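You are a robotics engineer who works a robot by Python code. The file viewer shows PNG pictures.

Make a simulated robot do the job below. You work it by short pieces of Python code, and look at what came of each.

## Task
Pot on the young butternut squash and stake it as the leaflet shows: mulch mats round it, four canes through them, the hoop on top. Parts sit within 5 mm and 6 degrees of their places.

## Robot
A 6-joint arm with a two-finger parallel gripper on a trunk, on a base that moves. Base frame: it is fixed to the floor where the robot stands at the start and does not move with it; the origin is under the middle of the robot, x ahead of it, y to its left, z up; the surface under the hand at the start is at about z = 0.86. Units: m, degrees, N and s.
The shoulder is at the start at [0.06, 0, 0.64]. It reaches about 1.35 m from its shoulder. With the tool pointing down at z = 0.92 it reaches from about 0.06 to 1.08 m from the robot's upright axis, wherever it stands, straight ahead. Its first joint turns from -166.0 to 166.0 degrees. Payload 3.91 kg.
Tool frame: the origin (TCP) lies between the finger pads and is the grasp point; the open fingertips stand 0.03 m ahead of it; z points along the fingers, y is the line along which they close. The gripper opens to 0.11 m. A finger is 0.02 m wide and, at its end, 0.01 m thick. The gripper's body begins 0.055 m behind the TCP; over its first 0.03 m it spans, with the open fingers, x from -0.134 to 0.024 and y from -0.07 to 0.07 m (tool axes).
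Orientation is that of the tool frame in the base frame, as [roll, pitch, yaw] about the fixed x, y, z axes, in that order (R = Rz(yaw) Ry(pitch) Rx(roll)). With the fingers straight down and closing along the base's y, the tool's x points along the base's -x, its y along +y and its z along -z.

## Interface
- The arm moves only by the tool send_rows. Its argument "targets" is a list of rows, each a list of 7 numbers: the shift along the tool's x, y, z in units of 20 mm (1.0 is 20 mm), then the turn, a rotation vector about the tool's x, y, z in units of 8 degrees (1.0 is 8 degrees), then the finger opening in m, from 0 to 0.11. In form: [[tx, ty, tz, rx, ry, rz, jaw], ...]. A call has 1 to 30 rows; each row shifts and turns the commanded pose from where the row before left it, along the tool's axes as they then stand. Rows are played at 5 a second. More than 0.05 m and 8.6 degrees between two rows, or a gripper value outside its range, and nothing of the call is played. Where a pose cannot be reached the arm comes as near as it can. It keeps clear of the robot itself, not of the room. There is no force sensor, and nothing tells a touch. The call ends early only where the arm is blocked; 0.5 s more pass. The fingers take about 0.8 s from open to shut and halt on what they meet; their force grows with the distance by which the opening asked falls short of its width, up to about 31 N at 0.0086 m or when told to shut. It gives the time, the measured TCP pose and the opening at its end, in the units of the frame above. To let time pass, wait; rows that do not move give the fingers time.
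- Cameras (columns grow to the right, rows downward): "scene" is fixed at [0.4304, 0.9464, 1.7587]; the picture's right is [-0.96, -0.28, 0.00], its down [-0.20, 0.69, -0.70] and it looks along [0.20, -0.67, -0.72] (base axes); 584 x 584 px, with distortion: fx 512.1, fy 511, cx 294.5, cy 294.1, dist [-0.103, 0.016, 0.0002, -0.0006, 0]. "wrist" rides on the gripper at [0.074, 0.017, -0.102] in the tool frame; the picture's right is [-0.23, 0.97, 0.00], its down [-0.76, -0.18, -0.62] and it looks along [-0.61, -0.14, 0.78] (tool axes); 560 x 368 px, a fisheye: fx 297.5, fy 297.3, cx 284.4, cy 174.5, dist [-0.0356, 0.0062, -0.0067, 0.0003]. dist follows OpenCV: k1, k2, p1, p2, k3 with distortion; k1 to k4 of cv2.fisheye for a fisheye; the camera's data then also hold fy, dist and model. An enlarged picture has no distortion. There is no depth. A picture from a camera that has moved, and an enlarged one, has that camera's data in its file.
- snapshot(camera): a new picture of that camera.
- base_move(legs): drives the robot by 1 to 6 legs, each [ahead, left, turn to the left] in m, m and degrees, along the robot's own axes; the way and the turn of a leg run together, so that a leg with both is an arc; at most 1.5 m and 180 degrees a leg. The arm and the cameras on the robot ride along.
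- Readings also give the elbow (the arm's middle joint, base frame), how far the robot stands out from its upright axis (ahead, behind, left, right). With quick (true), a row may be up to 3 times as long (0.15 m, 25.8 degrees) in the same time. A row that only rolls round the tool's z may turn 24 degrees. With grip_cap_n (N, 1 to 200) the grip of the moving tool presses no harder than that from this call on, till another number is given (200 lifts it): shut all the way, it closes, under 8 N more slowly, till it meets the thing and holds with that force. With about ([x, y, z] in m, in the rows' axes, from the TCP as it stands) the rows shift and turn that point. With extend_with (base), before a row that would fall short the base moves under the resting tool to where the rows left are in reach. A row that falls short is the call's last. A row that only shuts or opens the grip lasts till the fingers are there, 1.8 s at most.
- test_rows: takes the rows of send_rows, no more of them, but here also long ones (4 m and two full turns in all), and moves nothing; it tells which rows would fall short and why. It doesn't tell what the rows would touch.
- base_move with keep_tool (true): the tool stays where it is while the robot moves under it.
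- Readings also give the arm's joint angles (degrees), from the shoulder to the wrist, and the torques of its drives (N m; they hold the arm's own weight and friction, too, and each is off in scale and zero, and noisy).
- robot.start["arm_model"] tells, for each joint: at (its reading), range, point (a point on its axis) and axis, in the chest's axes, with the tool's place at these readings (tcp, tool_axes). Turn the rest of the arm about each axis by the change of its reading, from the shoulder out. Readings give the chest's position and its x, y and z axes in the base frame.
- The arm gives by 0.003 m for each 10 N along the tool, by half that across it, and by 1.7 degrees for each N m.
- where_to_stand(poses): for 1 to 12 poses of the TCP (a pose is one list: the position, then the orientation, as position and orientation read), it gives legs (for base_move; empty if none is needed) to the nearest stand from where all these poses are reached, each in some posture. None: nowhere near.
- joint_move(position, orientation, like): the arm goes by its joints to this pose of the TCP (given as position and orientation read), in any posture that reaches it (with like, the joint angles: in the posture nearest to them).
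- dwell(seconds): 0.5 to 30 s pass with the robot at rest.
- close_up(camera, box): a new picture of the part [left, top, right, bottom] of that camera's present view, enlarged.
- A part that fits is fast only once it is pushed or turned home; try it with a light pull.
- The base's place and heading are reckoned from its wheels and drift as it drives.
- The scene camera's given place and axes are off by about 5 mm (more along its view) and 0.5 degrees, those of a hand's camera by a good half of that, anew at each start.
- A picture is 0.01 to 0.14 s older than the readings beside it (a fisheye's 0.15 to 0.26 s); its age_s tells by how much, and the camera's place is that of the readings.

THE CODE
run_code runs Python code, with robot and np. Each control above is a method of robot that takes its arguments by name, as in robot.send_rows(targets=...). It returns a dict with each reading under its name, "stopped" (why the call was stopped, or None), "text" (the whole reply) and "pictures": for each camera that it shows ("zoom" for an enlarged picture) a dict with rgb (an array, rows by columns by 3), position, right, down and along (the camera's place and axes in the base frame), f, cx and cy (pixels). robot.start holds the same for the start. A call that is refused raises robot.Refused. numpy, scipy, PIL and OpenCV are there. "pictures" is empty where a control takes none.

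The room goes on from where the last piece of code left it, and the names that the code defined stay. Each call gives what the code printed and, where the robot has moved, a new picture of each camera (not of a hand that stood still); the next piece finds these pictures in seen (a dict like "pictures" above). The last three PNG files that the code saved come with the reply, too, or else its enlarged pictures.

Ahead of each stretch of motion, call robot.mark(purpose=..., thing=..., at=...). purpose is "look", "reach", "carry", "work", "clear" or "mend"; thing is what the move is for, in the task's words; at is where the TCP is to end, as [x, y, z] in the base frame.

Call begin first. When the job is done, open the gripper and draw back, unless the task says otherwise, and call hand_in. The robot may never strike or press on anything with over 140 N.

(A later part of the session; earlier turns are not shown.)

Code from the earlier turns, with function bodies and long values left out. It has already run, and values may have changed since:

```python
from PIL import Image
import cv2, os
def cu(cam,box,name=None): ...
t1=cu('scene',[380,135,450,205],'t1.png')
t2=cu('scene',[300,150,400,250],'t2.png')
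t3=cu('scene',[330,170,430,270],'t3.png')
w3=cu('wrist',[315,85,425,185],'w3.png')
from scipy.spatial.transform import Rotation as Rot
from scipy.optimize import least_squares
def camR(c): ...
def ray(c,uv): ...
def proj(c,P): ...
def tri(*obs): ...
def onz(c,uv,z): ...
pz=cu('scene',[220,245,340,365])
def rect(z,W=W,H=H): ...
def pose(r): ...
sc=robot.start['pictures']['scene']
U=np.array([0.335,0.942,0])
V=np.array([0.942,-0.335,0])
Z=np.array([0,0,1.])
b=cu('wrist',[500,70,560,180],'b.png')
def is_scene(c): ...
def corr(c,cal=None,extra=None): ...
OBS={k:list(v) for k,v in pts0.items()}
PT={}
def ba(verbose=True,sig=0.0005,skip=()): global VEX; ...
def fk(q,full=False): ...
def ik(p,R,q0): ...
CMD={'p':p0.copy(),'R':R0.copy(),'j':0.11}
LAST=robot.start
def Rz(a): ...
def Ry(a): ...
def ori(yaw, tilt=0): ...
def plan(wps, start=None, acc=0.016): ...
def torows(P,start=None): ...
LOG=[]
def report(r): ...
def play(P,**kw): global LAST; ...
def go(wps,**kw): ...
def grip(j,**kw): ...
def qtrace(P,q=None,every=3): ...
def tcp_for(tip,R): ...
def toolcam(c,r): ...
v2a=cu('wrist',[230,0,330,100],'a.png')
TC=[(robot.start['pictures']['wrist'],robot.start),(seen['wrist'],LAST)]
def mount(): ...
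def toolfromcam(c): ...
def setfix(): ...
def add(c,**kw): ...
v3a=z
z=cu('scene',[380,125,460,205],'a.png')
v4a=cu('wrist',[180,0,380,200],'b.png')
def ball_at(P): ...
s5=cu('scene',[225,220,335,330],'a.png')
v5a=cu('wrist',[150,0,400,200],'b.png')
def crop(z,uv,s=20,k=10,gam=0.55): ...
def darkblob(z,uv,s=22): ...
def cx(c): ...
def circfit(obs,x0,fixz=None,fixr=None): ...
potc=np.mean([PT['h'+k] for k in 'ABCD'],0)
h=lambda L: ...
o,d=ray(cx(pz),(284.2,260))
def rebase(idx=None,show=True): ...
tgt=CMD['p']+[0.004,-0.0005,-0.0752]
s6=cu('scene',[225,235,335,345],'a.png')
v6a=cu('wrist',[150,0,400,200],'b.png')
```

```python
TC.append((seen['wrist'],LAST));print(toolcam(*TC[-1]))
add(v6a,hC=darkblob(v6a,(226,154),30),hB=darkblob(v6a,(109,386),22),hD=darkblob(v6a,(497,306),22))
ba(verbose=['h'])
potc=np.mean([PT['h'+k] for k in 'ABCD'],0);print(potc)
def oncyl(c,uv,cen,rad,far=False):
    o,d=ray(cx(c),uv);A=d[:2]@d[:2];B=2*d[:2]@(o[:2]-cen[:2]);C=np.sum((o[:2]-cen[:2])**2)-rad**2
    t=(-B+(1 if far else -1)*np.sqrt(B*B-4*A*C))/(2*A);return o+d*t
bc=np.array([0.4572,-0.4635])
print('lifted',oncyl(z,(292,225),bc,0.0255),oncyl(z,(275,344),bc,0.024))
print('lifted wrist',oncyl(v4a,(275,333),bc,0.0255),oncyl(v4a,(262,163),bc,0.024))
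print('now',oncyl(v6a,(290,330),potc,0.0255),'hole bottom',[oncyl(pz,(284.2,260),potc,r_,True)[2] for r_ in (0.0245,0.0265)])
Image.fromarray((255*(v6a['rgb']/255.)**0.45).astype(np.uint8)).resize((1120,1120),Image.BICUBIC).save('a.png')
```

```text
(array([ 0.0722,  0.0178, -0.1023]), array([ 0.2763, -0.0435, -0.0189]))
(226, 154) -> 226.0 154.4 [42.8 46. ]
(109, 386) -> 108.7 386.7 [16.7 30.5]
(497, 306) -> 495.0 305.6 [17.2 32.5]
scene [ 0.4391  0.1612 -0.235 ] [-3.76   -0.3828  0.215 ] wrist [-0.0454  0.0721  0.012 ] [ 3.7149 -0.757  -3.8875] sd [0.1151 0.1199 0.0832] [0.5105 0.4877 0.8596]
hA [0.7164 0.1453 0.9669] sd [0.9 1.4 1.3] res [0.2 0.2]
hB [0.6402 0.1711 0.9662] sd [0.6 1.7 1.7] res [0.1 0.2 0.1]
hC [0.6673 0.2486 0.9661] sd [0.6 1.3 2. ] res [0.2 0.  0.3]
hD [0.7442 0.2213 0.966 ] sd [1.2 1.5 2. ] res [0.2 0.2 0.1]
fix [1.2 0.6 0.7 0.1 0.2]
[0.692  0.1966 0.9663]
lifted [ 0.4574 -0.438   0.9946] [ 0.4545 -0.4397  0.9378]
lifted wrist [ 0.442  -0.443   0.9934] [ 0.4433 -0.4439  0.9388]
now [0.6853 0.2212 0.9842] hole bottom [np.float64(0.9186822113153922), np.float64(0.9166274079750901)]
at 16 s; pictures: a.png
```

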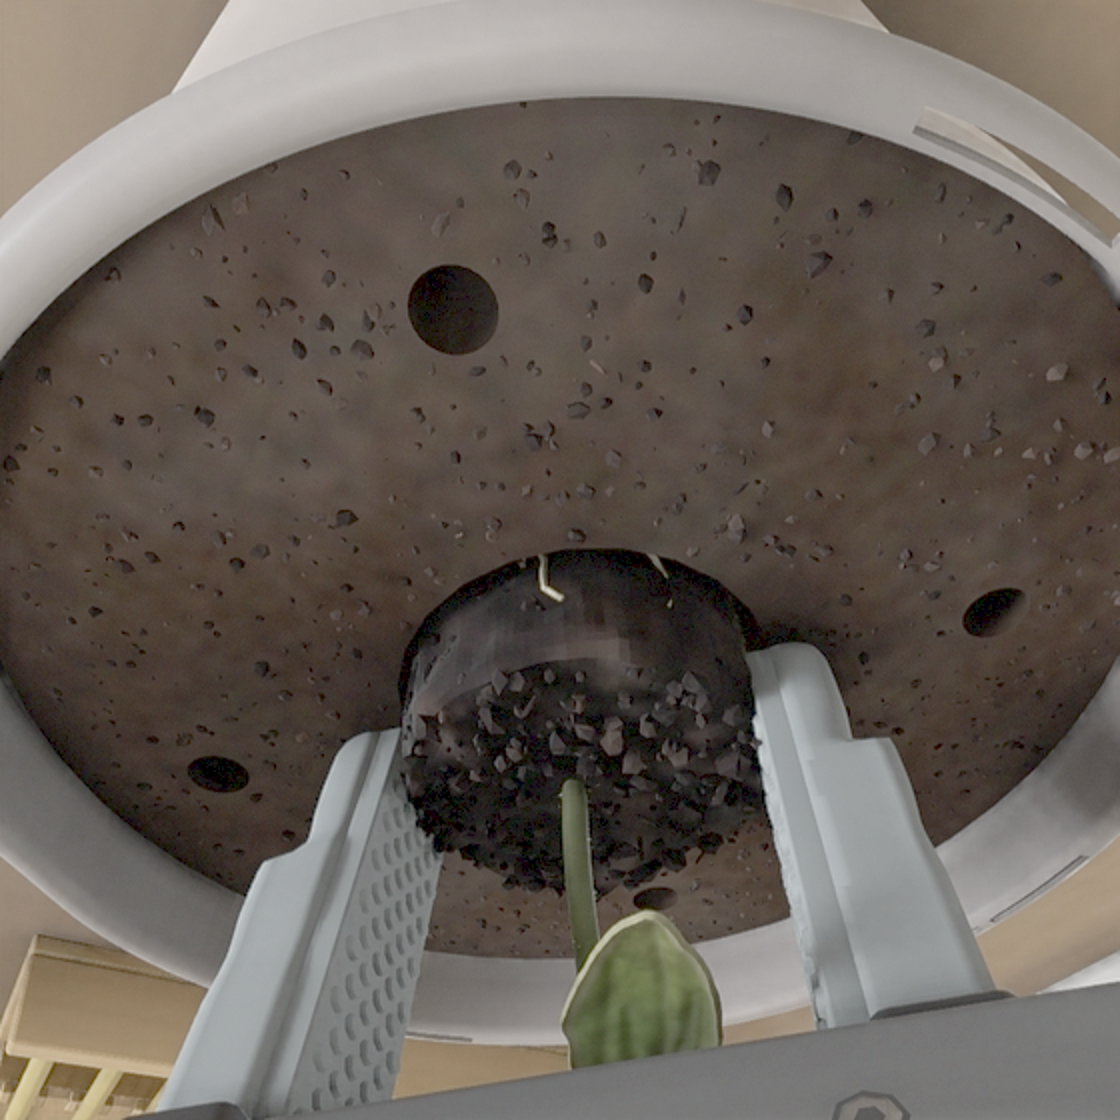

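```python
add(v6a,hA=(327,449.3))
tgt=CMD['p']+[0,0,-0.002]
P=[(tgt,CMD['R'],0),(tgt,CMD['R'],0)]
play(P)
robot.mark(purpose='clear',thing='young butternut squash',at=tgt.tolist())
play([(tgt,CMD['R'],0.052),(tgt,CMD['R'],0.056),(tgt,CMD['R'],0.064)])
v7a=cu('wrist',[150,0,400,200])
def bright(z,name,k=2,gam=0.5): Image.fromarray((255*(z['rgb']/255.)**gam).astype(np.uint8)).resize((z['rgb'].shape[1]*k,z['rgb'].shape[0]*k),Image.BICUBIC).save(name)
bright(v7a,'a.png')
```

```text
t 16.5 pos [0.6877 0.2027 0.9999] err mm [ 0.8 -0.8  2.2] rot err [-0.23 -0.06  0.25] w 0.0486 q [-24.1, 5.4, 0.0, 92.7, -20.5, 81.7, 91.3] tau [2.46, -30.6, 0.93, -21.99, -0.59, 0.47, -0.01] stopped None
t 17.5 pos [0.6872 0.2015 0.9992] err mm [ 0.3 -2.   1.5] rot err [-0.23 -0.05 -0.35] w 0.0637 q [-24.1, 5.4, 0.0, 92.7, -20.6, 81.9, 91.9] tau [2.87, -28.59, 0.62, -21.79, -0.17, 0.16, -0.03] stopped None
at 18 s; pictures: scene, wrist, a.png
```

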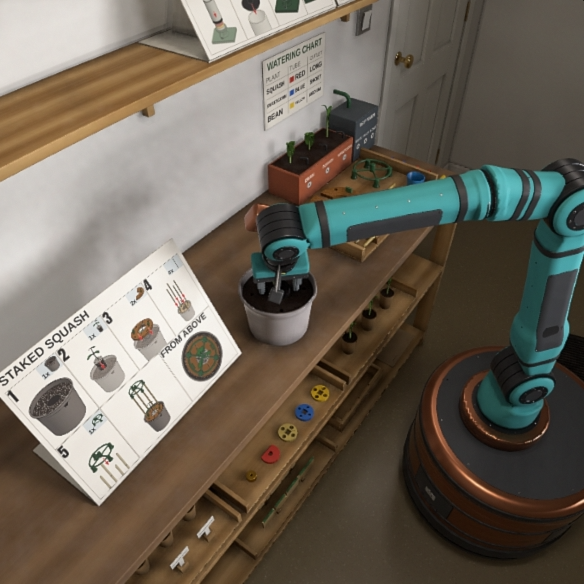

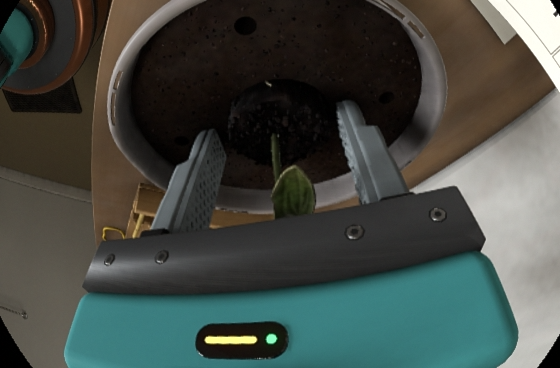

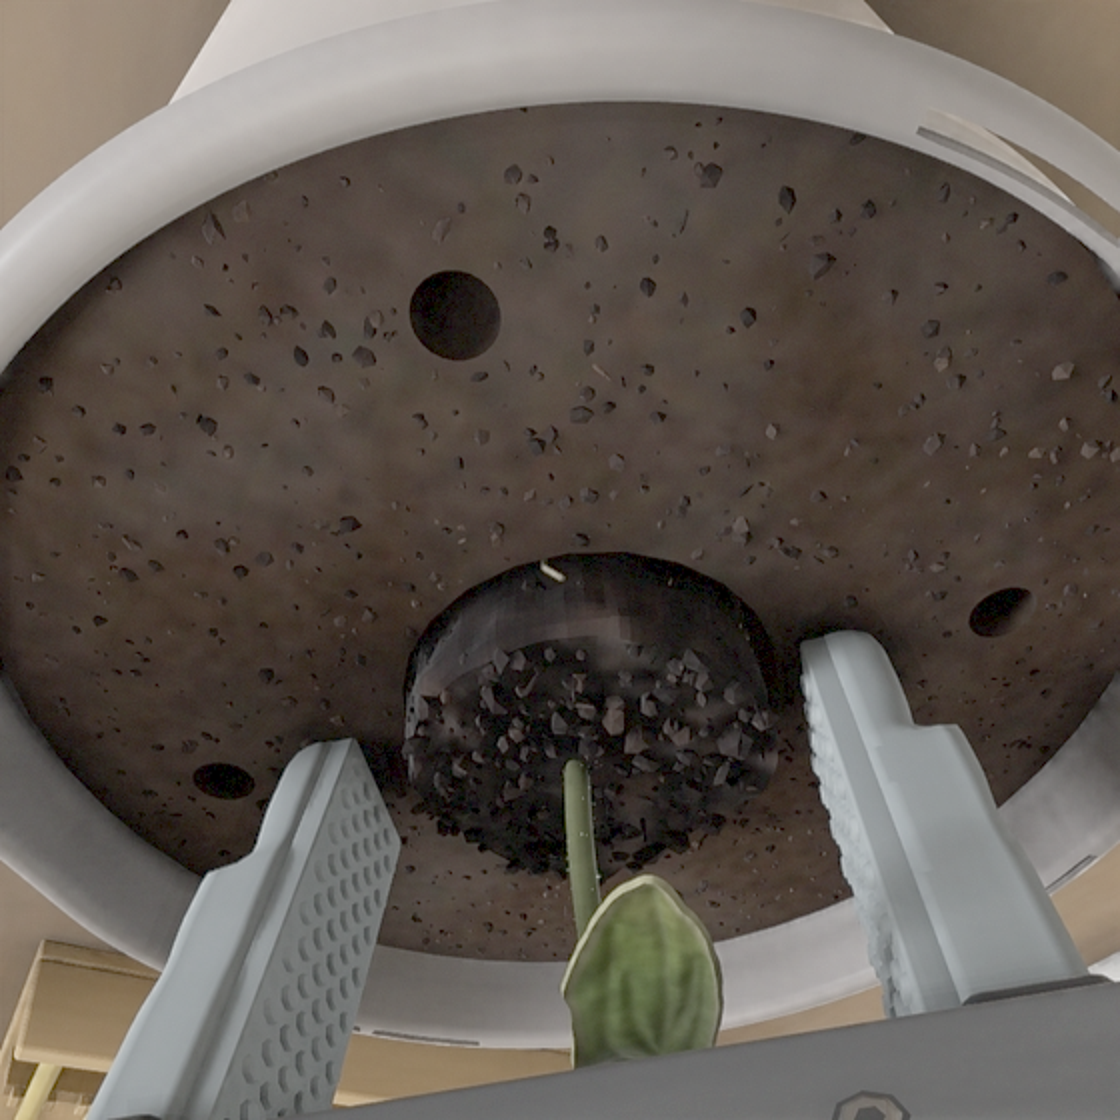

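```python
TC.append((seen['wrist'],LAST));print(toolcam(*TC[-1]))
add(v7a,hC=darkblob(v7a,(227,157),30),hB=darkblob(v7a,(111,390),22),hD=darkblob(v7a,(500,305),22))
ba(verbose=['h','m'])
potc=np.mean([PT['h'+k] for k in 'ABCD'],0);print(potc)
print('now',oncyl(v7a,(292,319),potc,0.0255),oncyl(v6a,(290,330),potc,0.0255))
ms=cu('scene',[302,175,378,235],'a.png')
hs=cu('scene',[345,145,400,200],'b.png')
```

```text
(array([ 0.0731,  0.019 , -0.1031]), array([0.2661, 0.0903, 0.1193]))
(227, 157) -> 226.8 157.0 [42.9 45.8]
(111, 390) -> 111.6 390.1 [16.1 30.7]
(500, 305) -> 498.1 305.7 [17.7 32.5]
scene [ 0.445   0.1579 -0.1919] [-4.3114 -0.1613 -0.7419] wrist [-0.0531  0.0808  0.0585] [ 3.6651 -0.7772 -3.9723] sd [0.1129 0.1145 0.0753] [0.4999 0.4838 0.8532]
m1a [ 0.6097 -0.3352  0.8788] sd [0.8 0.8 1. ] res [0.2 0.5 0.5]
m1b [ 0.688  -0.3585  0.8787] sd [0.9 0.9 1.1] res [0.1 0.2 0. ]
m2b [ 0.7326 -0.2628  0.878 ] sd [0.9 1.  1. ] res [0.5 0.  1.3]
m2a [ 0.6619 -0.2217  0.8789] sd [0.8 1.  1. ] res [0.1 0.1]
hA [0.7171 0.1457 0.9671] sd [0.7 1.4 1.1] res [0.1 0.3 0.2]
hB [0.6407 0.1712 0.966 ] sd [0.5 1.5 1.4] res [0.2 0.3 0.2 0.3]
hC [0.6679 0.2488 0.9659] sd [0.6 1.2 1.9] res [0.2 0.2 0.1 0.5]
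hD [0.7448 0.2215 0.966 ] sd [1.1 1.3 1.7] res [0.2 0.2 0.2 0.3]
fix [1.2 0.6 0.7 0.2 0.2]
[0.6926 0.1968 0.9663]
now [0.6863 0.2215 0.9799] [0.6856 0.2213 0.9841]
at 18 s; pictures: a.png, b.png
```

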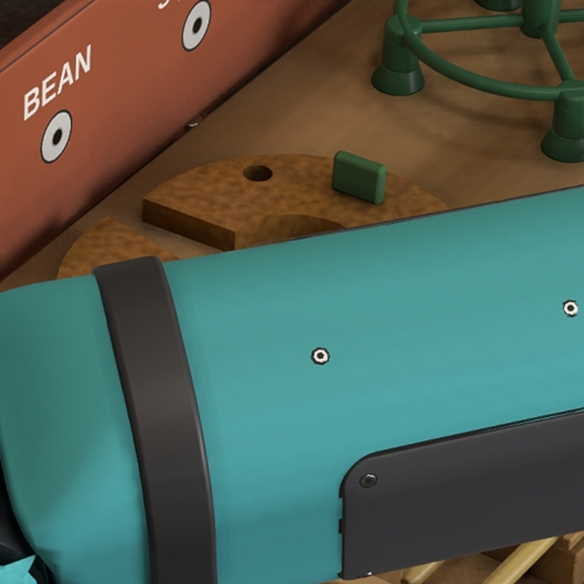

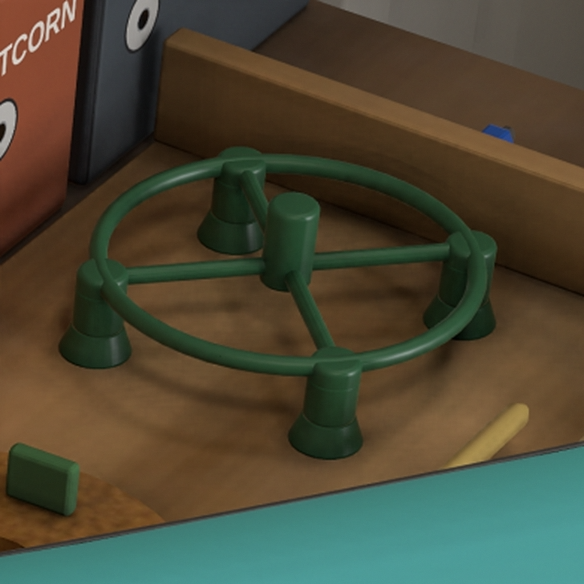

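```python
print('cup foot',oncyl(t1,(285,465),bc,0.025))
mt=0.8787
P1=onz(cx(ms),(143,198),mt);o,d=ray(cx(ms),(143,220));t=((P1-o)[:2]@d[:2])/(d[:2]@d[:2]);print('mat corner',P1,o+d*t)
P1=onz(cx(t2),(362,337),mt);o,d=ray(cx(t2),(360,354));t=((P1-o)[:2]@d[:2])/(d[:2]@d[:2]);print('mat corner',P1,o+d*t)
bright(v4a,'a.png',2,0.45)
zf=cu('scene',[140,402,176,438]);bright(zf,'b.png',1,0.8)
zf=cu('scene',[128,322,168,362]);bright(zf,'c.png',1,0.8)
```

```text
cup foot [ 0.454  -0.4387  0.8701]
mat corner [ 0.7275 -0.3279  0.8787] [ 0.7271 -0.328   0.8684]
mat corner [ 0.5909 -0.2903  0.8787] [ 0.5908 -0.2903  0.8681]
at 18 s; pictures: a.png, b.png, c.png
```

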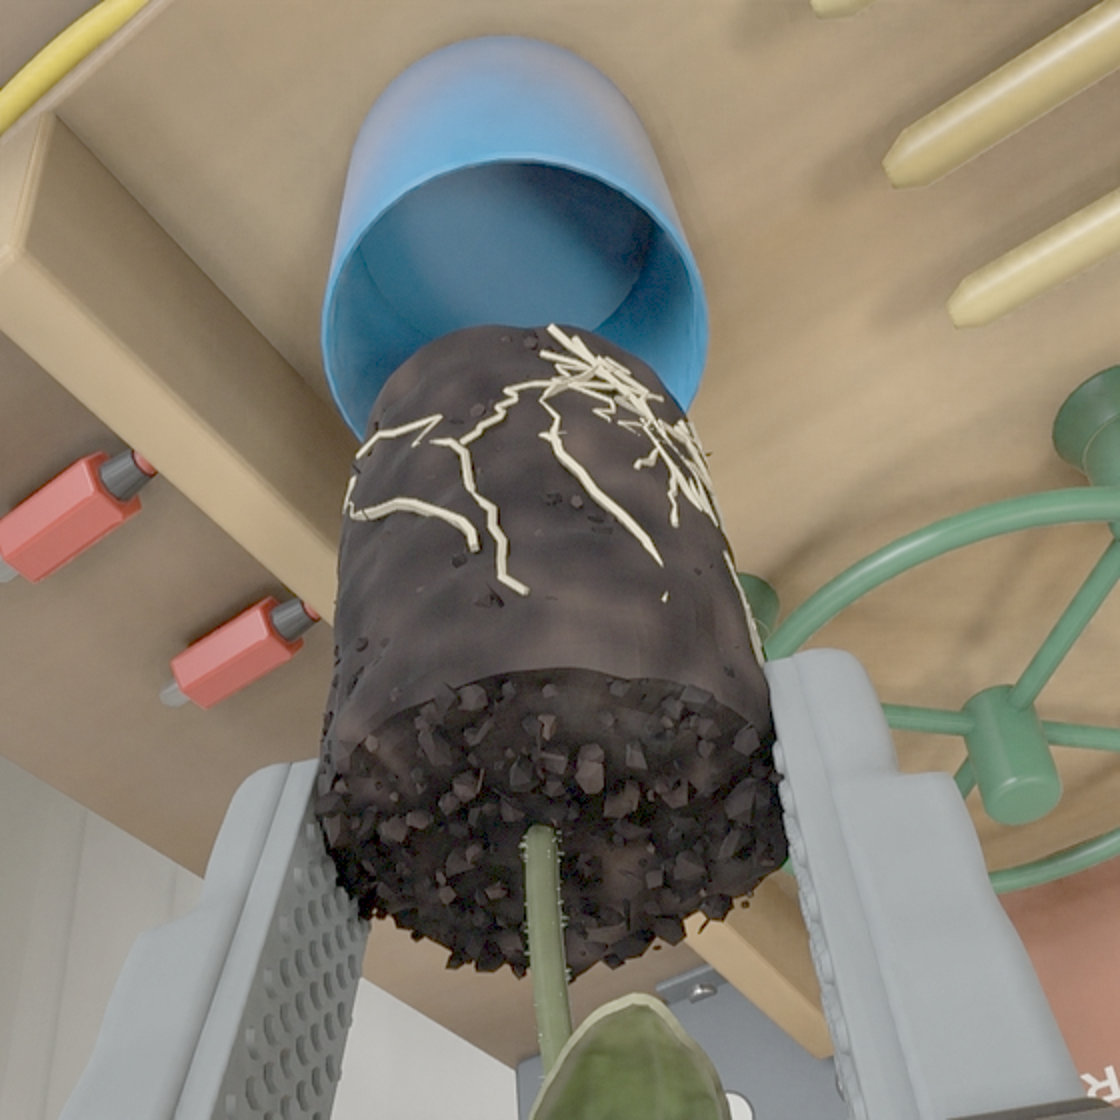

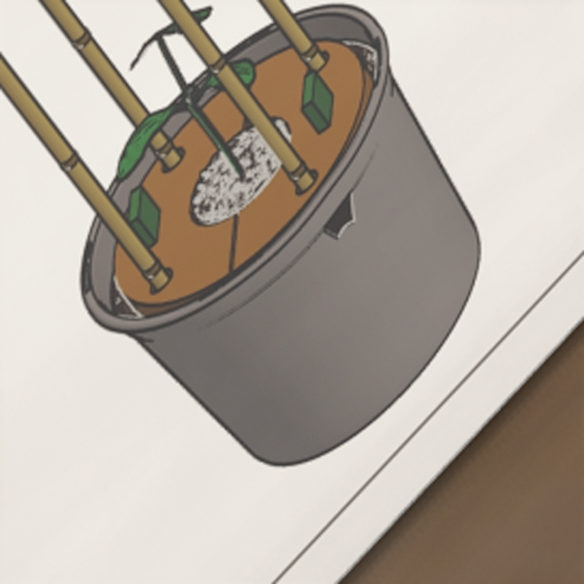

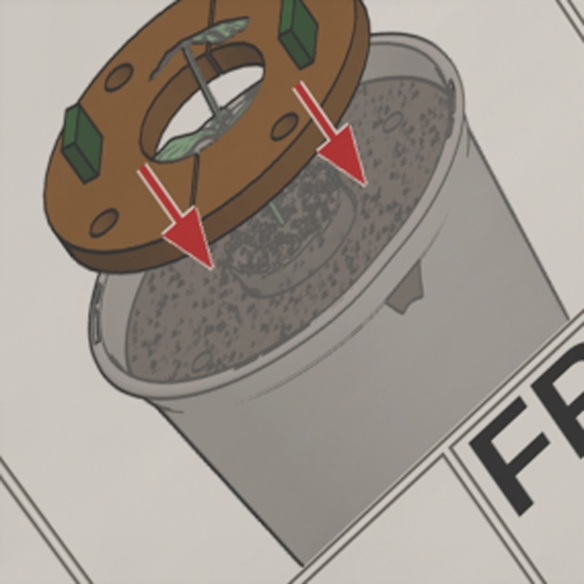

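```python
A1=tri((cx(ms),(341,153)),(cx(w3),(138,346)));A2=tri((cx(ms),(381,168)),(cx(w3),(143,291)));print(A1,A2)
def matframe(ha,hb,sgn):
    e=(hb-ha);e[2]=0;e/=np.linalg.norm(e);n=sgn*np.cross(Z,e);m=(ha+hb)/2;return m,e,n
m1,e1,n1=matframe(PT['m1a'],PT['m1b'],-1);m2,e2,n2=matframe(PT['m2a'],PT['m2b'],1)
for A in (A1[0],A2[0]): print((A-m1)@e1,(A-m1)@n1,A[2]-m1[2])
zt=(A1[0][2]+A2[0][2])/2
for uv in [(112,327),(140,340)]:
    A=onz(cx(t2),uv,zt);print((A-m2)@e2,(A-m2)@n2)
for nm,uv in [('out',(362,337)),('in',(285,312)),('in2',(190,277)),('out2',(121,252))]:
    A=onz(cx(t2),uv,mt);print(nm,(A-m1)@e1,(A-m1)@n1)
print(np.degrees(np.arctan2(e1[1],e1[0])),np.degrees(np.arctan2(e2[1],e2[0])))
# planter top edge and plants
for nm,o1,o2 in [('planter corner',(t3,(0,0)),(t3,(0,0)))]: pass
for uv in [(298,173),(352,139)]:
    o,d=ray(cx(sc),uv);vv=PT['sq']@V;P=o+d*(vv-o@V)/(d@V);print('planter top',P,P@U,P@V)
for uv in [(290,143),(309,133),(329,106)]:
    o,d=ray(cx(sc),uv);vv=PT['sq']@V+0.05;P=o+d*(vv-o@V)/(d@V);print('plant top',P,P@U,P@V)
print(m1@U,m1@V,m2@U,m2@V)
```

```text
(array([ 0.6549, -0.3566,  0.8954]), array([0.1126, 0.1126])) (array([ 0.6351, -0.3523,  0.8923]), array([3.5153, 3.5153]))
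0.008568128154861446 0.0076356724536059285 0.016608965539573806
-0.011697192614488181 0.009127775258904142 0.013537759357161394
0.0104617882805376 0.0077731869001244425
-0.0068728666332847224 0.005353413718012146
out -0.07173777947693057 -0.037734314501840574
in -0.028424061835485546 -0.04023859441224713
in2 0.0281253731899834 -0.040139020798843864
out2 0.0700260642348439 -0.04039917079653294
-16.551815774402364 -30.196736038151222
planter top [ 0.7802 -0.2602  0.9781] 0.016243943335588977 0.8221727665814603
planter top [ 0.6812 -0.5388  0.9578] -0.27940441021136897 0.8221727665814604
plant top [ 0.8174 -0.305   1.0431] -0.013476924314940245 0.8721727665814604
plant top [ 0.786  -0.3934  1.0348] -0.10733463576944444 0.8721727665814604
plant top [ 0.7514 -0.4906  1.0811] -0.21047577403608284 0.8721727665814603
-0.10938185660575317 0.7274358125271905 0.00540272562148087 0.737968750726894
at 18 s; pictures: none, as the robot has not moved
```

```python
def yaw_of(e): return np.degrees(np.arctan2(e[1],e[0]))
tab1=m1+0.008*n1; tab1[2]=mt
Rm1=ori(yaw_of(e1),35)
Gm1=tcp_for(tab1+[0,0,0.0085]+0.001*e1,Rm1)
back=CMD['p']-CMD['R'][:,2]*0.135
P=plan([(CMD['p']-CMD['R'][:,2]*0.07,CMD['R'],0.064,0.03,0.0),(back,CMD['R'],0.064,0.04,0.04),(back-0.16*U+[0,0,0.0],ori(-48,25),0.05,0.042,0.07),(Gm1-Rm1[:,2]*0.045+[0,0,0.06],Rm1,0.028,0.042,0.05),(Gm1,Rm1,0.028,0.022)])
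qtrace(P);print(len(P))
robot.mark(purpose='clear',thing='young butternut squash',at=P[5][0].tolist())
```

```text
0 [0.686 0.206 1.007] [-24.   6.   0.  92. -20.  82.  92.]
3 [0.673 0.233 1.088] [-27.   6.   0.  83. -20.  91.  91.]
6 [0.645 0.185 1.124] [-25.   1.   0.  85. -22.  91.  82.]
9 [0.615 0.071 1.116] [-15.  -8.   0.  95. -23.  80.  63.]
12 [ 0.611 -0.046  1.087] [ -1. -12.   0. 102. -18.  67.  43.]
15 [ 0.609 -0.165  1.056] [ 14. -12.   0. 107.  -9.  55.  18.]
18 [ 0.607 -0.284  1.024] [ 29.  -9.   0. 107.   6.  48. -11.]
21 [ 0.618 -0.346  0.962] [ 35.  -4.   0. 110.  16.  42. -27.]
24 [ 0.631 -0.35   0.912] [ 35.  -2.   0. 113.  17.  36. -29.]
25
at 18 s; pictures: none, as the robot has not moved
```

```python
back=CMD['p']-CMD['R'][:,2]*0.115
robot.mark(purpose='clear',thing='young butternut squash',at=back.tolist())
go([(back,CMD['R'],0.064,0.035)])
s8=cu('scene',[225,235,335,345],'a.png')
v8=cu('wrist',[150,0,400,200]); TC.append((robot.snapshot(camera='wrist')['pictures']['wrist'],LAST))
robot.mark(purpose='reach',thing='mulch mat',at=Gm1.tolist())
go([(back-0.16*U+[0,0,0.0],ori(-48,25),0.05,0.042,0.07),(Gm1-Rm1[:,2]*0.045+[0,0,0.06],Rm1,0.028,0.042,0.05),(Gm1,Rm1,0.028,0.022)])
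v9=cu('wrist',[150,0,400,220],'b.png')
s9=cu('scene',[302,165,392,255],'c.png')
```

```text
t 19.2 pos [0.6714 0.2395 1.1048] err mm [ 1.6  0.3 -0.9] rot err [-0.23 -0.06 -0.25] w 0.0642 q [-27.6, 5.9, 0.0, 81.1, -20.4, 93.5, 91.2] tau [2.3, -32.03, 0.86, -23.66, -0.35, 0.43, -0.06] stopped None
t 24.5 pos [ 0.6301 -0.35    0.9135] err mm [-1.  -0.1  1.7] rot err [-0.02  0.22  0.09] w 0.0287 q [34.7, -1.9, 0.0, 112.7, 17.3, 36.9, -29.1] tau [1.56, -24.31, 0.82, -23.61, 0.51, -0.51, 0.0] stopped None
at 24 s; pictures: scene, wrist, a.png, b.png, c.png
```

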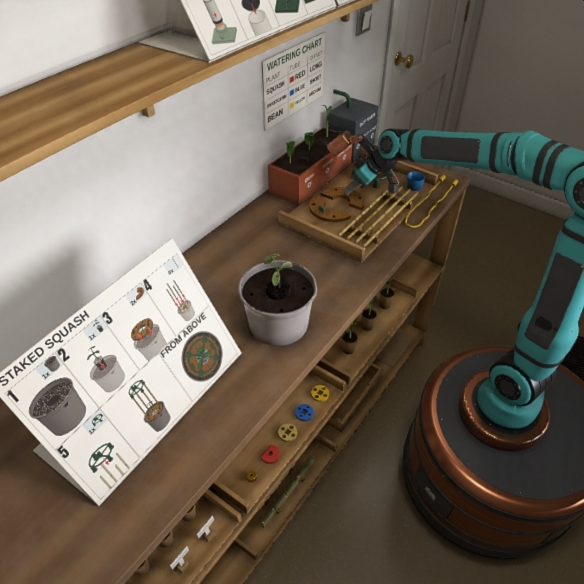

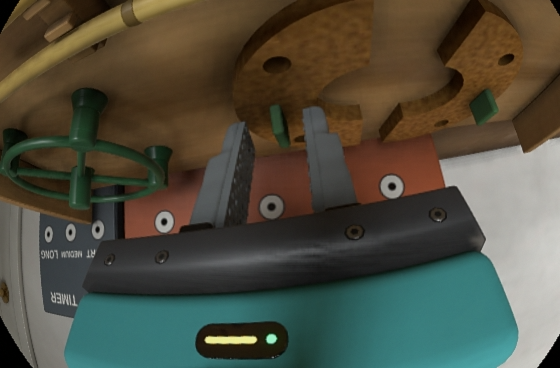

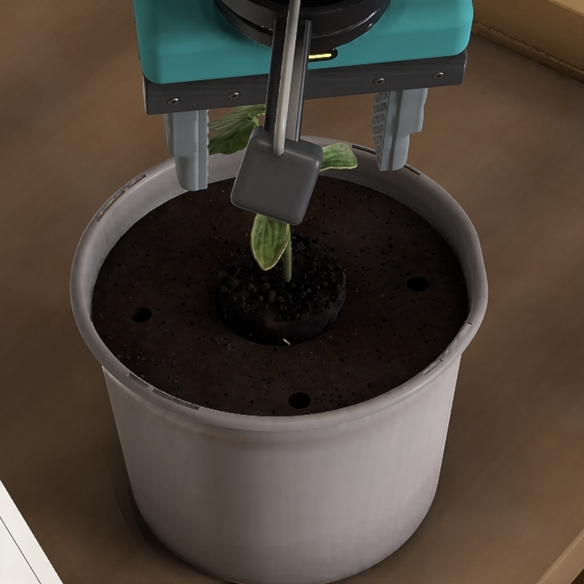

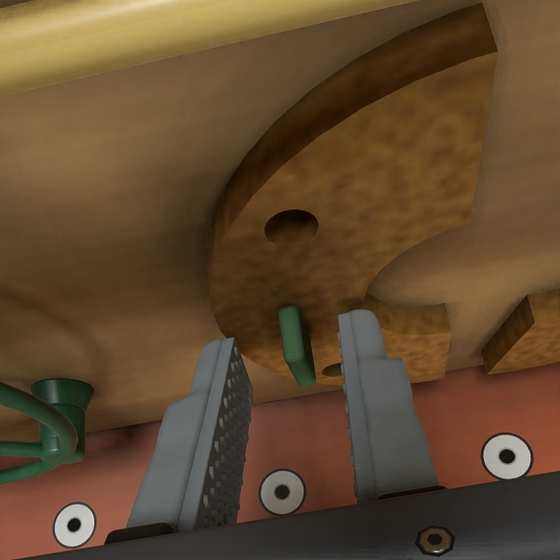

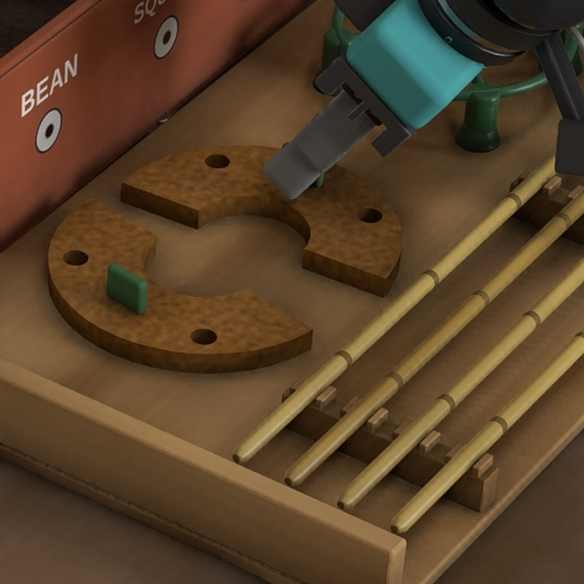

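```python
TC.append((seen['wrist'],LAST));print(toolcam(*TC[-2]),toolcam(*TC[-1]))
v9b=cu('wrist',[430,20,540,140],'a.png')
v9c=cu('wrist',[0,80,180,240],'b.png')
add(v9,m1a=(291.5,227),sq=(282,492),bean=(507,456),sw=(74,525))
add(t2,sw=(260,45))
add(s9,m1a=(369.5,215.5),m1b=(216.5,161),m2b=(75,258),m2a=(203.5,336.5))
for z_ in (v9b,v9c,v8): print({k:np.round(proj(corr(z_),p)[0]) for k,p in PT.items() if np.all(abs(proj(corr(z_),p)[0]-280)<280)})
setfix();ba(verbose=['m','s'])
Gm1=Gm1+[0,0,-0.001]
r=play([(Gm1,Rm1,0.02),(Gm1,Rm1,0.0)],grip_cap_n=25)
v10=cu('wrist',[150,0,400,220],'c.png')
```

```text
(array([ 0.072 ,  0.0175, -0.1022]), array([ 0.3206, -0.0083,  0.143 ])) (array([ 0.0725,  0.0168, -0.1019]), array([0.2842, 0.1252, 0.1452]))
{'m2b': array([ 30., 468.]), 'm2a': array([290., 265.])}
{'hub': array([331., 381.]), 'hoopA': array([323., 256.])}
{'m1a': array([147., 530.]), 'm1b': array([205., 538.]), 'm2b': array([246., 508.]), 'c2t': array([ 41., 558.]), 'c1t': array([ 19., 556.]), 'c4b': array([158., 457.]), 'c3b': array([132., 450.]), 'c2b': array([104., 444.]), 'c1b': array([ 76., 438.]), 'bean': array([262., 547.]), 'holeA': array([311., 328.]), 'leafBR': array([516.,  83.]), 'm2a': array([191., 492.]), 'c1n2': array([ 42., 509.]), 'c2n2': array([ 66., 512.]), 'c3n2': array([ 89., 516.]), 'c4n2': array([111., 520.]), 'c2n3': array([ 82., 484.]), 'c3n3': array([107., 489.]), 'c4n3': array([130., 494.]), 'c1n1': array([ 30., 534.]), 'hA': array([320., 325.]), 'hB': array([177., 267.]), 'hC': array([259., 104.]), 'hD': array([422., 205.])}
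scene [ 0.3883  0.1084 -0.2107] [-3.2345 -1.2361 -2.5966] wrist [-0.0409  0.1588  0.0637] [ 3.365  -0.4358 -4.6105] sd [0.1036 0.0947 0.0711] [0.4471 0.4746 0.7385]
m1a [ 0.6098 -0.3344  0.8792] sd [0.7 0.6 0.7] res [0.1 0.5 0.6 0.3 0.1]
m1b [ 0.6884 -0.3577  0.8789] sd [0.8 0.7 0.8] res [0.2 0.2 0.1 0.3]
m2b [ 0.7327 -0.2619  0.8786] sd [0.7 0.7 0.8] res [0.4 0.1 1.4 0.2]
stem [ 0.4548 -0.4644  0.9327] sd [0.7 0.8 1.1] res [0.2 0.2]
sq [ 0.7276 -0.408   0.91  ] sd [0.8 0.7 0.8] res [0.1 0.2 0.5 0.4]
m2a [ 0.662  -0.2207  0.8793] sd [0.7 0.8 0.8] res [0.1 0.2 0.2]
sw [ 0.6938 -0.5004  0.9105] sd [1.  1.4 0.9] res [0. 0.]
fix [1.4 0.4 0.8 0.4 0.4]
t 25.5 pos [ 0.6308 -0.3504  0.9109] err mm [-0.3 -0.5  0.1] rot err [0.21 0.15 0.17] w 0.0049 q [34.7, -1.8, 0.0, 112.6, 17.3, 37.0, -29.1] tau [2.04, -23.45, 0.96, -22.71, 0.29, -0.09, 0.06] stopped None
at 26 s; pictures: scene, wrist, a.png, b.png, c.png
```

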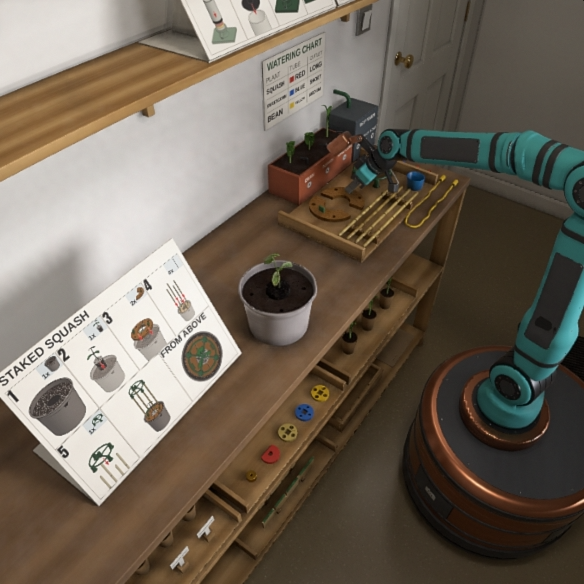

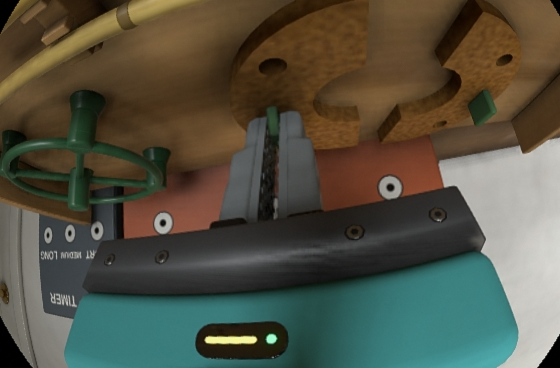

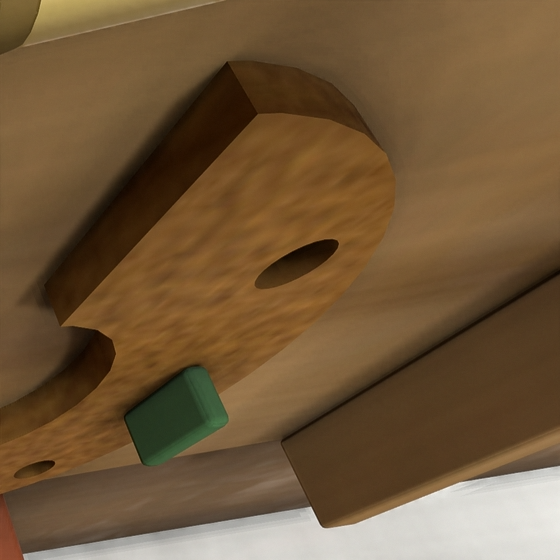

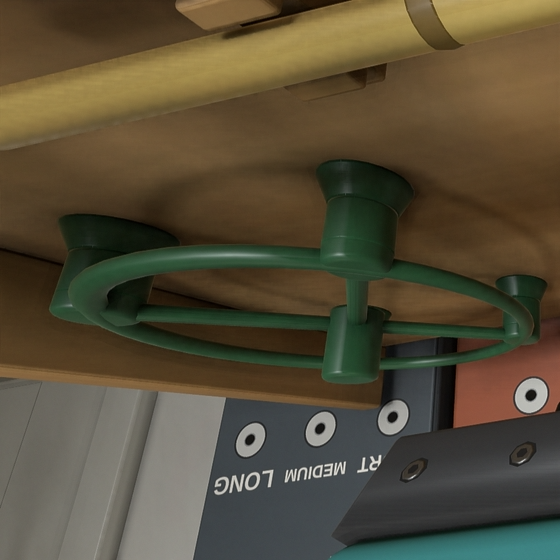

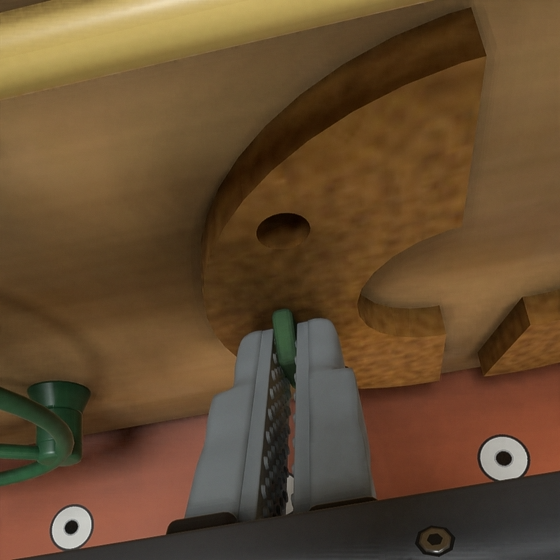

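```python
TC.append((seen['wrist'],LAST))
add(v9b,m2a=(297,264),m2b=(35,468.5))
add(v8,hC=darkblob(v8,(259,104),22),hB=darkblob(v8,(177,267),16),hD=darkblob(v8,(422,205),16))
add(v10,sq=(0,0)) if False else None
add(v10,bean=(503,458),sw=(71,527))
ba(verbose=['m','h'])
s10=cu('scene',[302,165,392,255])
def shift(za,zb,uv,s=16):
    u,v=int(uv[0]),int(uv[1]);f=lambda z:cv2.GaussianBlur(z['rgb'].astype(np.float32).mean(2),(0,0),1.0)
    A=f(za)[v-s:v+s+1,u-s:u+s+1];B=f(zb)[v-s-12:v+s+13,u-s-12:u+s+13]
    m=cv2.matchTemplate(B,A,cv2.TM_CCOEFF_NORMED);y,x=np.unravel_index(m.argmax(),m.shape)
    dx=(m[y,x-1]-m[y,x+1])/(2*(m[y,x-1]-2*m[y,x]+m[y,x+1]));dy=(m[y-1,x]-m[y+1,x])/(2*(m[y-1,x]-2*m[y,x]+m[y+1,x]))
    return np.array([x-12+dx,y-12+dy])
mt=np.mean([PT[k][2] for k in ('m1a','m1b','m2a','m2b')])
HM=[]
for k,uv in (('m1a',(369.5,215.5)),('m1b',(216.5,161))):
    d=shift(s9,s10,uv);dd=onz(cx(s10),np.array(uv)+d,mt)-onz(cx(s9),uv,mt);print(k,d,dd);HM.append(PT[k]+dd)
print(HM,onz(cx(v10),(283.5,230.5),mt))
pg,Rg=CMD['p'].copy(),CMD['R'].copy()
potc=np.mean([PT['h'+k] for k in 'ABCD'],0)
ep=(PT['hA']-PT['hB'])+(PT['hD']-PT['hC'])+np.cross((PT['hC']-PT['hB'])+(PT['hD']-PT['hA']),Z);ep[2]=0;ep/=np.linalg.norm(ep);PV=ep;PU=np.cross(Z,ep);print(potc,yaw_of(PV))
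hr=0.0408
HOLE={'A':potc+hr*(PV-PU),'B':potc+hr*(-PV-PU),'C':potc+hr*(PU-PV),'D':potc+hr*(PV+PU)}
def matplace(HM,ta,tb,pg,Rg):
    dy=yaw_of(tb-ta)-yaw_of(HM[1]-HM[0]);D=Rz(dy)
    return (ta+tb)/2+[0,0,0.0105]+D@(pg-(HM[0]+HM[1])/2),D@Rg
Pm1,Rpm1=matplace(HM,HOLE['B'],HOLE['A'],pg,Rg);print(Pm1)
robot.mark(purpose='carry',thing='mulch mat',at=Pm1.tolist())
P=plan([(pg+[0,0,0.075],Rg,0,0.03,0.05),(Pm1-0.17*PU+[0,0,0.04],Rpm1,0,0.042,0.08),(Pm1-0.03*PU+[0,0,0.029],Rpm1,0,0.035,0.02),(Pm1+[0,0,0.022],Rpm1,0,0.018)])
qtrace(P);r=play(P)
v11=cu('wrist',[150,0,400,220]);bright(v11,'a.png',2,0.6)
s11=cu('scene',[225,235,335,345]);bright(s11,'b.png',2,0.6)
```

```text
(259, 104) -> 261.4 101.3 [23.3 26. ]
(177, 267) -> 178.0 266.0 [14.2 18.9]
(422, 205) -> 425.8 204.1 [13.9 20.7]
scene [ 0.401   0.1245 -0.1967] [-3.8456 -1.0664 -2.2976] wrist [-0.0712  0.1059  0.0556] [ 3.5349 -0.54   -4.3482] sd [0.098  0.0887 0.0704] [0.4304 0.4672 0.7121]
m1a [ 0.61   -0.3348  0.8789] sd [0.7 0.6 0.7] res [0.1 0.5 0.6 0.3 0.1]
m1b [ 0.6886 -0.3582  0.8787] sd [0.7 0.7 0.7] res [0.2 0.3 0.1 0.3]
m2b [ 0.7329 -0.2624  0.8785] sd [0.7 0.6 0.7] res [0.3 0.2 1.4 0.2 0.2]
m2a [ 0.6622 -0.2211  0.879 ] sd [0.6 0.7 0.7] res [0.2 0.2 0.2 0.1]
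hA [0.7171 0.1462 0.9677] sd [0.6 1.  0.8] res [0.1 0.3 0.1]
hB [0.6407 0.1715 0.9664] sd [0.5 1.4 1.4] res [0.3 0.3 0.1 0.3 0.2]
hC [0.6679 0.2492 0.9664] sd [0.5 1.1 1.8] res [0.2 0.4 0.1 0.3 0.3]
hD [0.7453 0.2215 0.9659] sd [1.  1.2 1.6] res [0.3 0.2 0.3 0.2 0.6]
fix [1.2 0.5 0.8 0.3 0.3]
m1a [ 0.7602 -0.1423] [-0.0003 -0.0002  0.    ]
m1b [ 0.6087 -0.388 ] [-0.0002 -0.0004  0.    ]
[array([ 0.6097, -0.3351,  0.8789]), array([ 0.6884, -0.3586,  0.8787])] [ 0.6098 -0.3354  0.8788]
[0.6928 0.1971 0.9666] -19.466281309869874
[0.661  0.1564 1.0091]
0 [ 0.631 -0.35   0.92 ] [ 35.  -2.   0. 112.  17.  37. -29.]
3 [ 0.629 -0.324  0.99 ] [ 32.  -5.   0. 108.  13.  44. -22.]
6 [ 0.621 -0.213  1.011] [ 22. -11.   0. 111.   3.  45.  -6.]
9 [ 0.611 -0.094  1.033] [  7. -15.   0. 112.  -9.  48.  15.]
12 [0.616 0.022 1.045] [ -8. -14.   0. 110. -19.  53.  34.]
15 [0.646 0.114 1.039] [-18.  -9.   0. 107. -25.  56.  46.]
18 [0.661 0.156 1.031] [-22.  -6.   0. 105. -27.  57.  51.]
t 30.4 pos [0.6608 0.1564 1.0324] err mm [-0.2 -0.   1.3] rot err [-0.11 -0.07 -0.01] w 0.0049 q [-21.8, -6.8, 0.0, 104.9, -26.9, 56.8, 50.9] tau [2.44, -19.38, 0.88, -24.29, -0.29, -0.37, 0.0] stopped None
at 30 s; pictures: scene, wrist, a.png, b.png
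```

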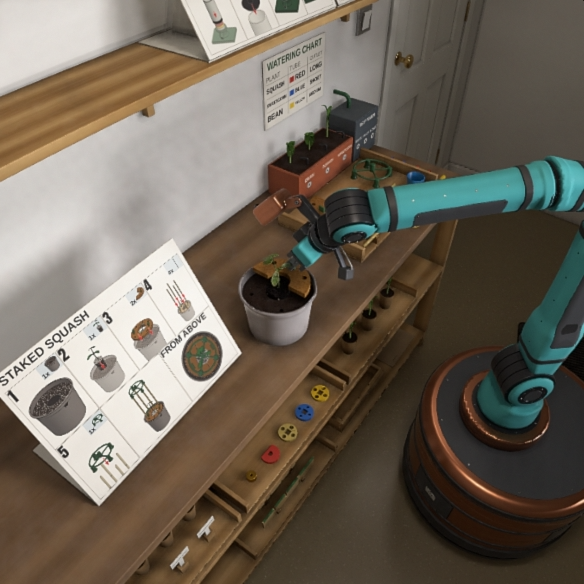

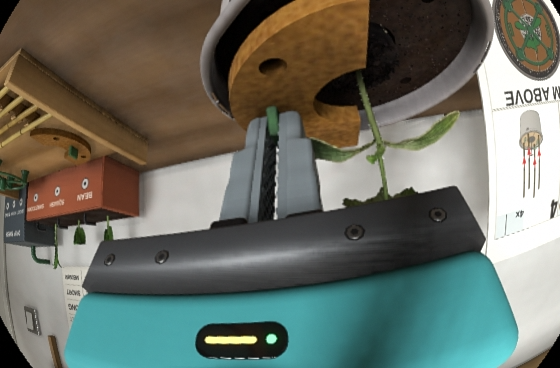

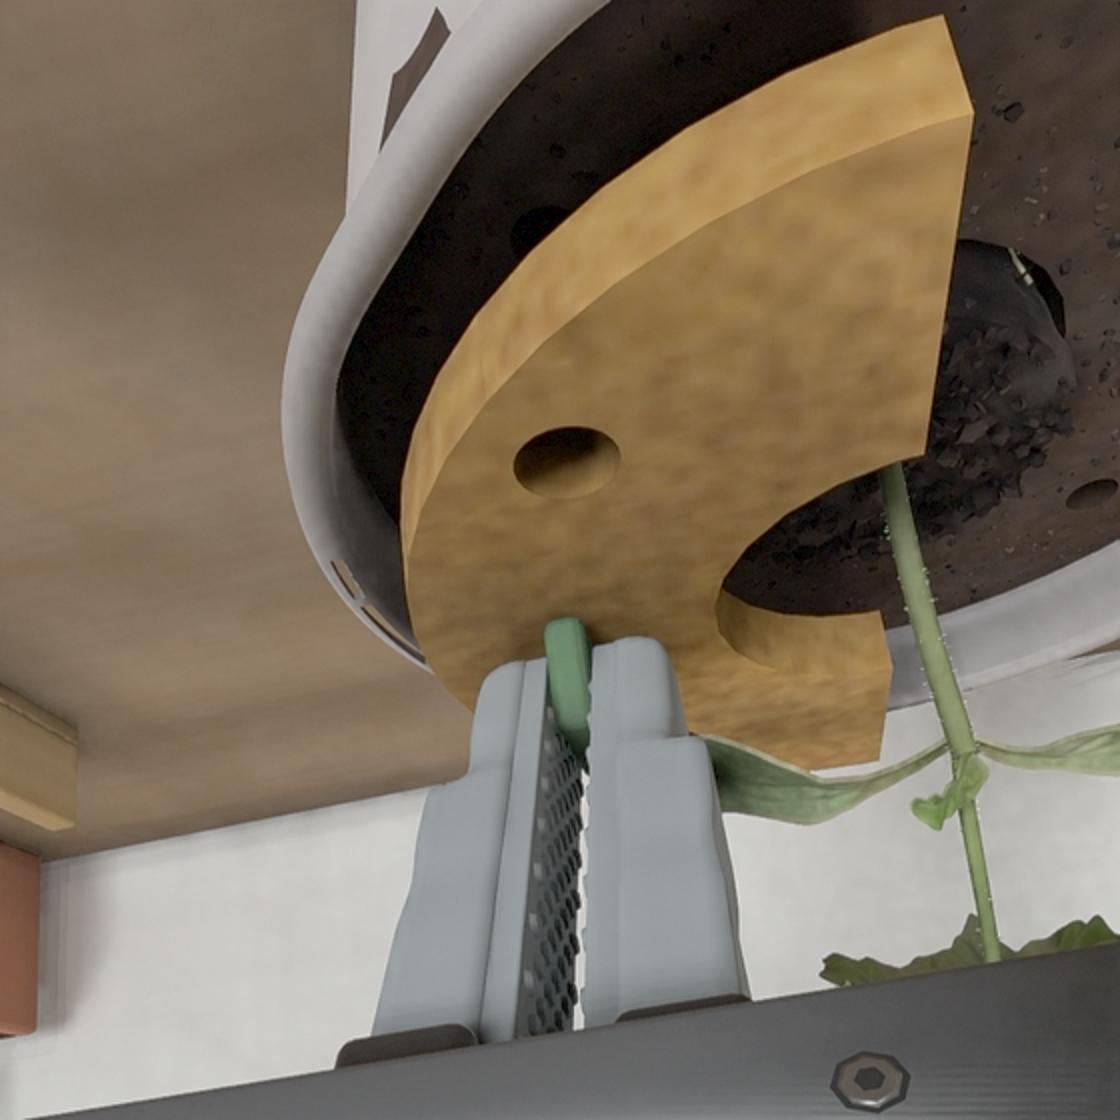

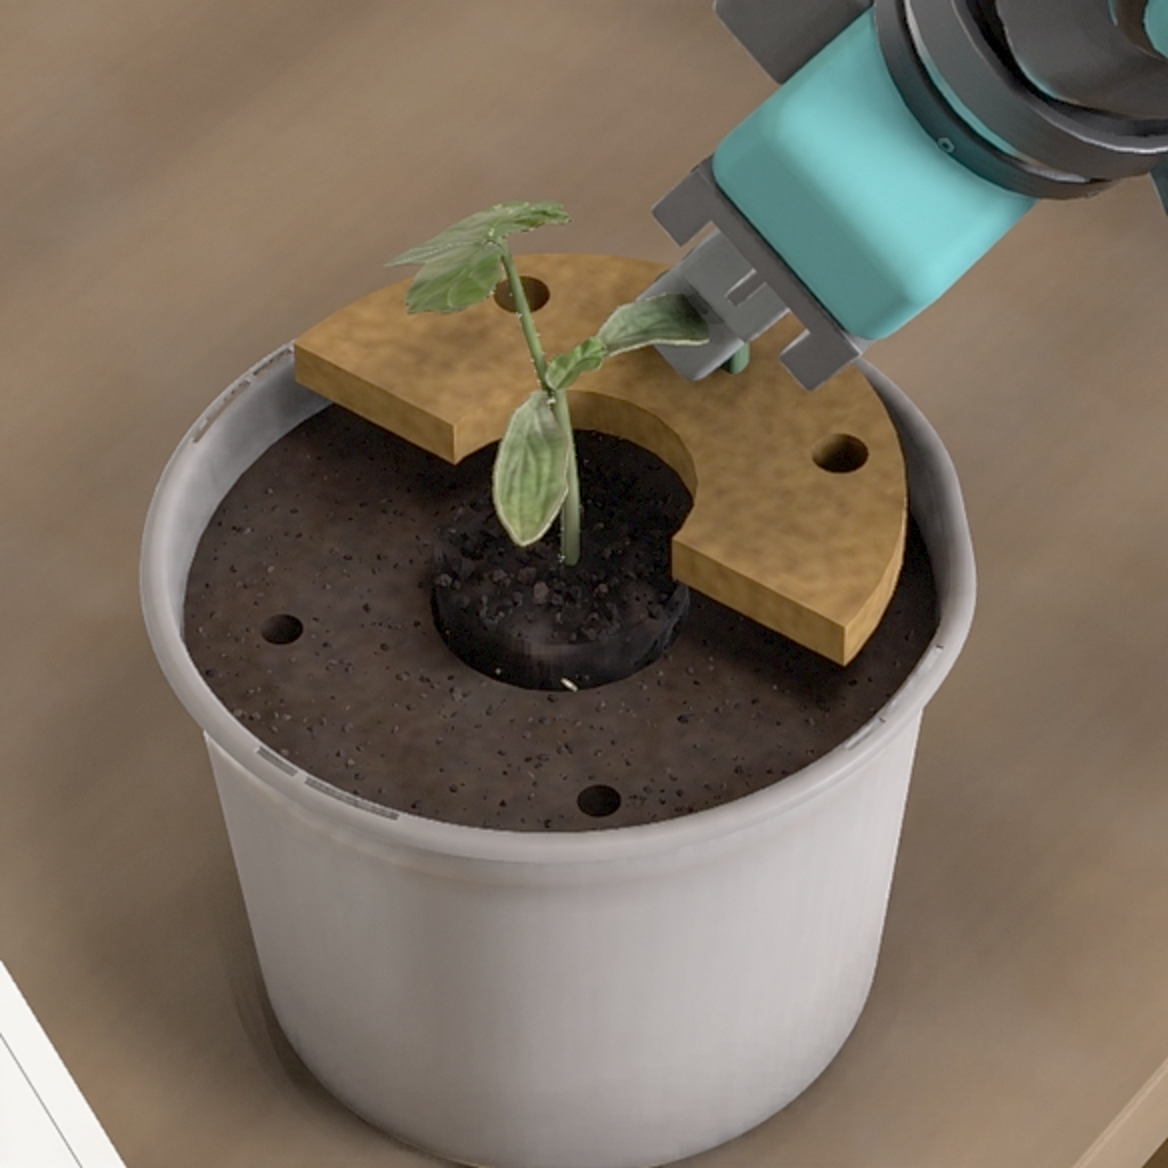

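```python
TC.append((seen['wrist'],LAST))
v11b=cu('wrist',[360,0,480,120]);bright(v11b,'a.png',2,0.5)
print({k:np.round(proj(corr(v11b),p)[0]) for k,p in PT.items() if np.all(abs(proj(corr(v11b),p)[0]-280)<280)})
for z_ in (s6,s8,s11):
    for uv in [(142,314),(300,400)]: darkblob(z_,uv,15)
darkblob(s6,(417,284),15);darkblob(s8,(417,284),15)
```

```text
{'leafBR': array([127., 224.]), 'hC': array([289.,  58.]), 'hD': array([147., 409.])}
(142, 314) -> 142.4 314.5 [13.5 18.4]
(300, 400) -> 299.8 400.0 [15.4 21.1]
(142, 314) -> 141.7 314.7 [13.3 18.3]
(300, 400) -> 299.1 400.0 [15.6 20.7]
(142, 314) -> 141.3 314.5 [13.9 18.6]
(300, 400) -> 299.3 400.1 [15.8 21.1]
(417, 284) -> 417.8 283.8 [13.9 20.5]
(417, 284) -> 417.2 283.8 [13.9 21. ]
at 30 s; pictures: a.png
```

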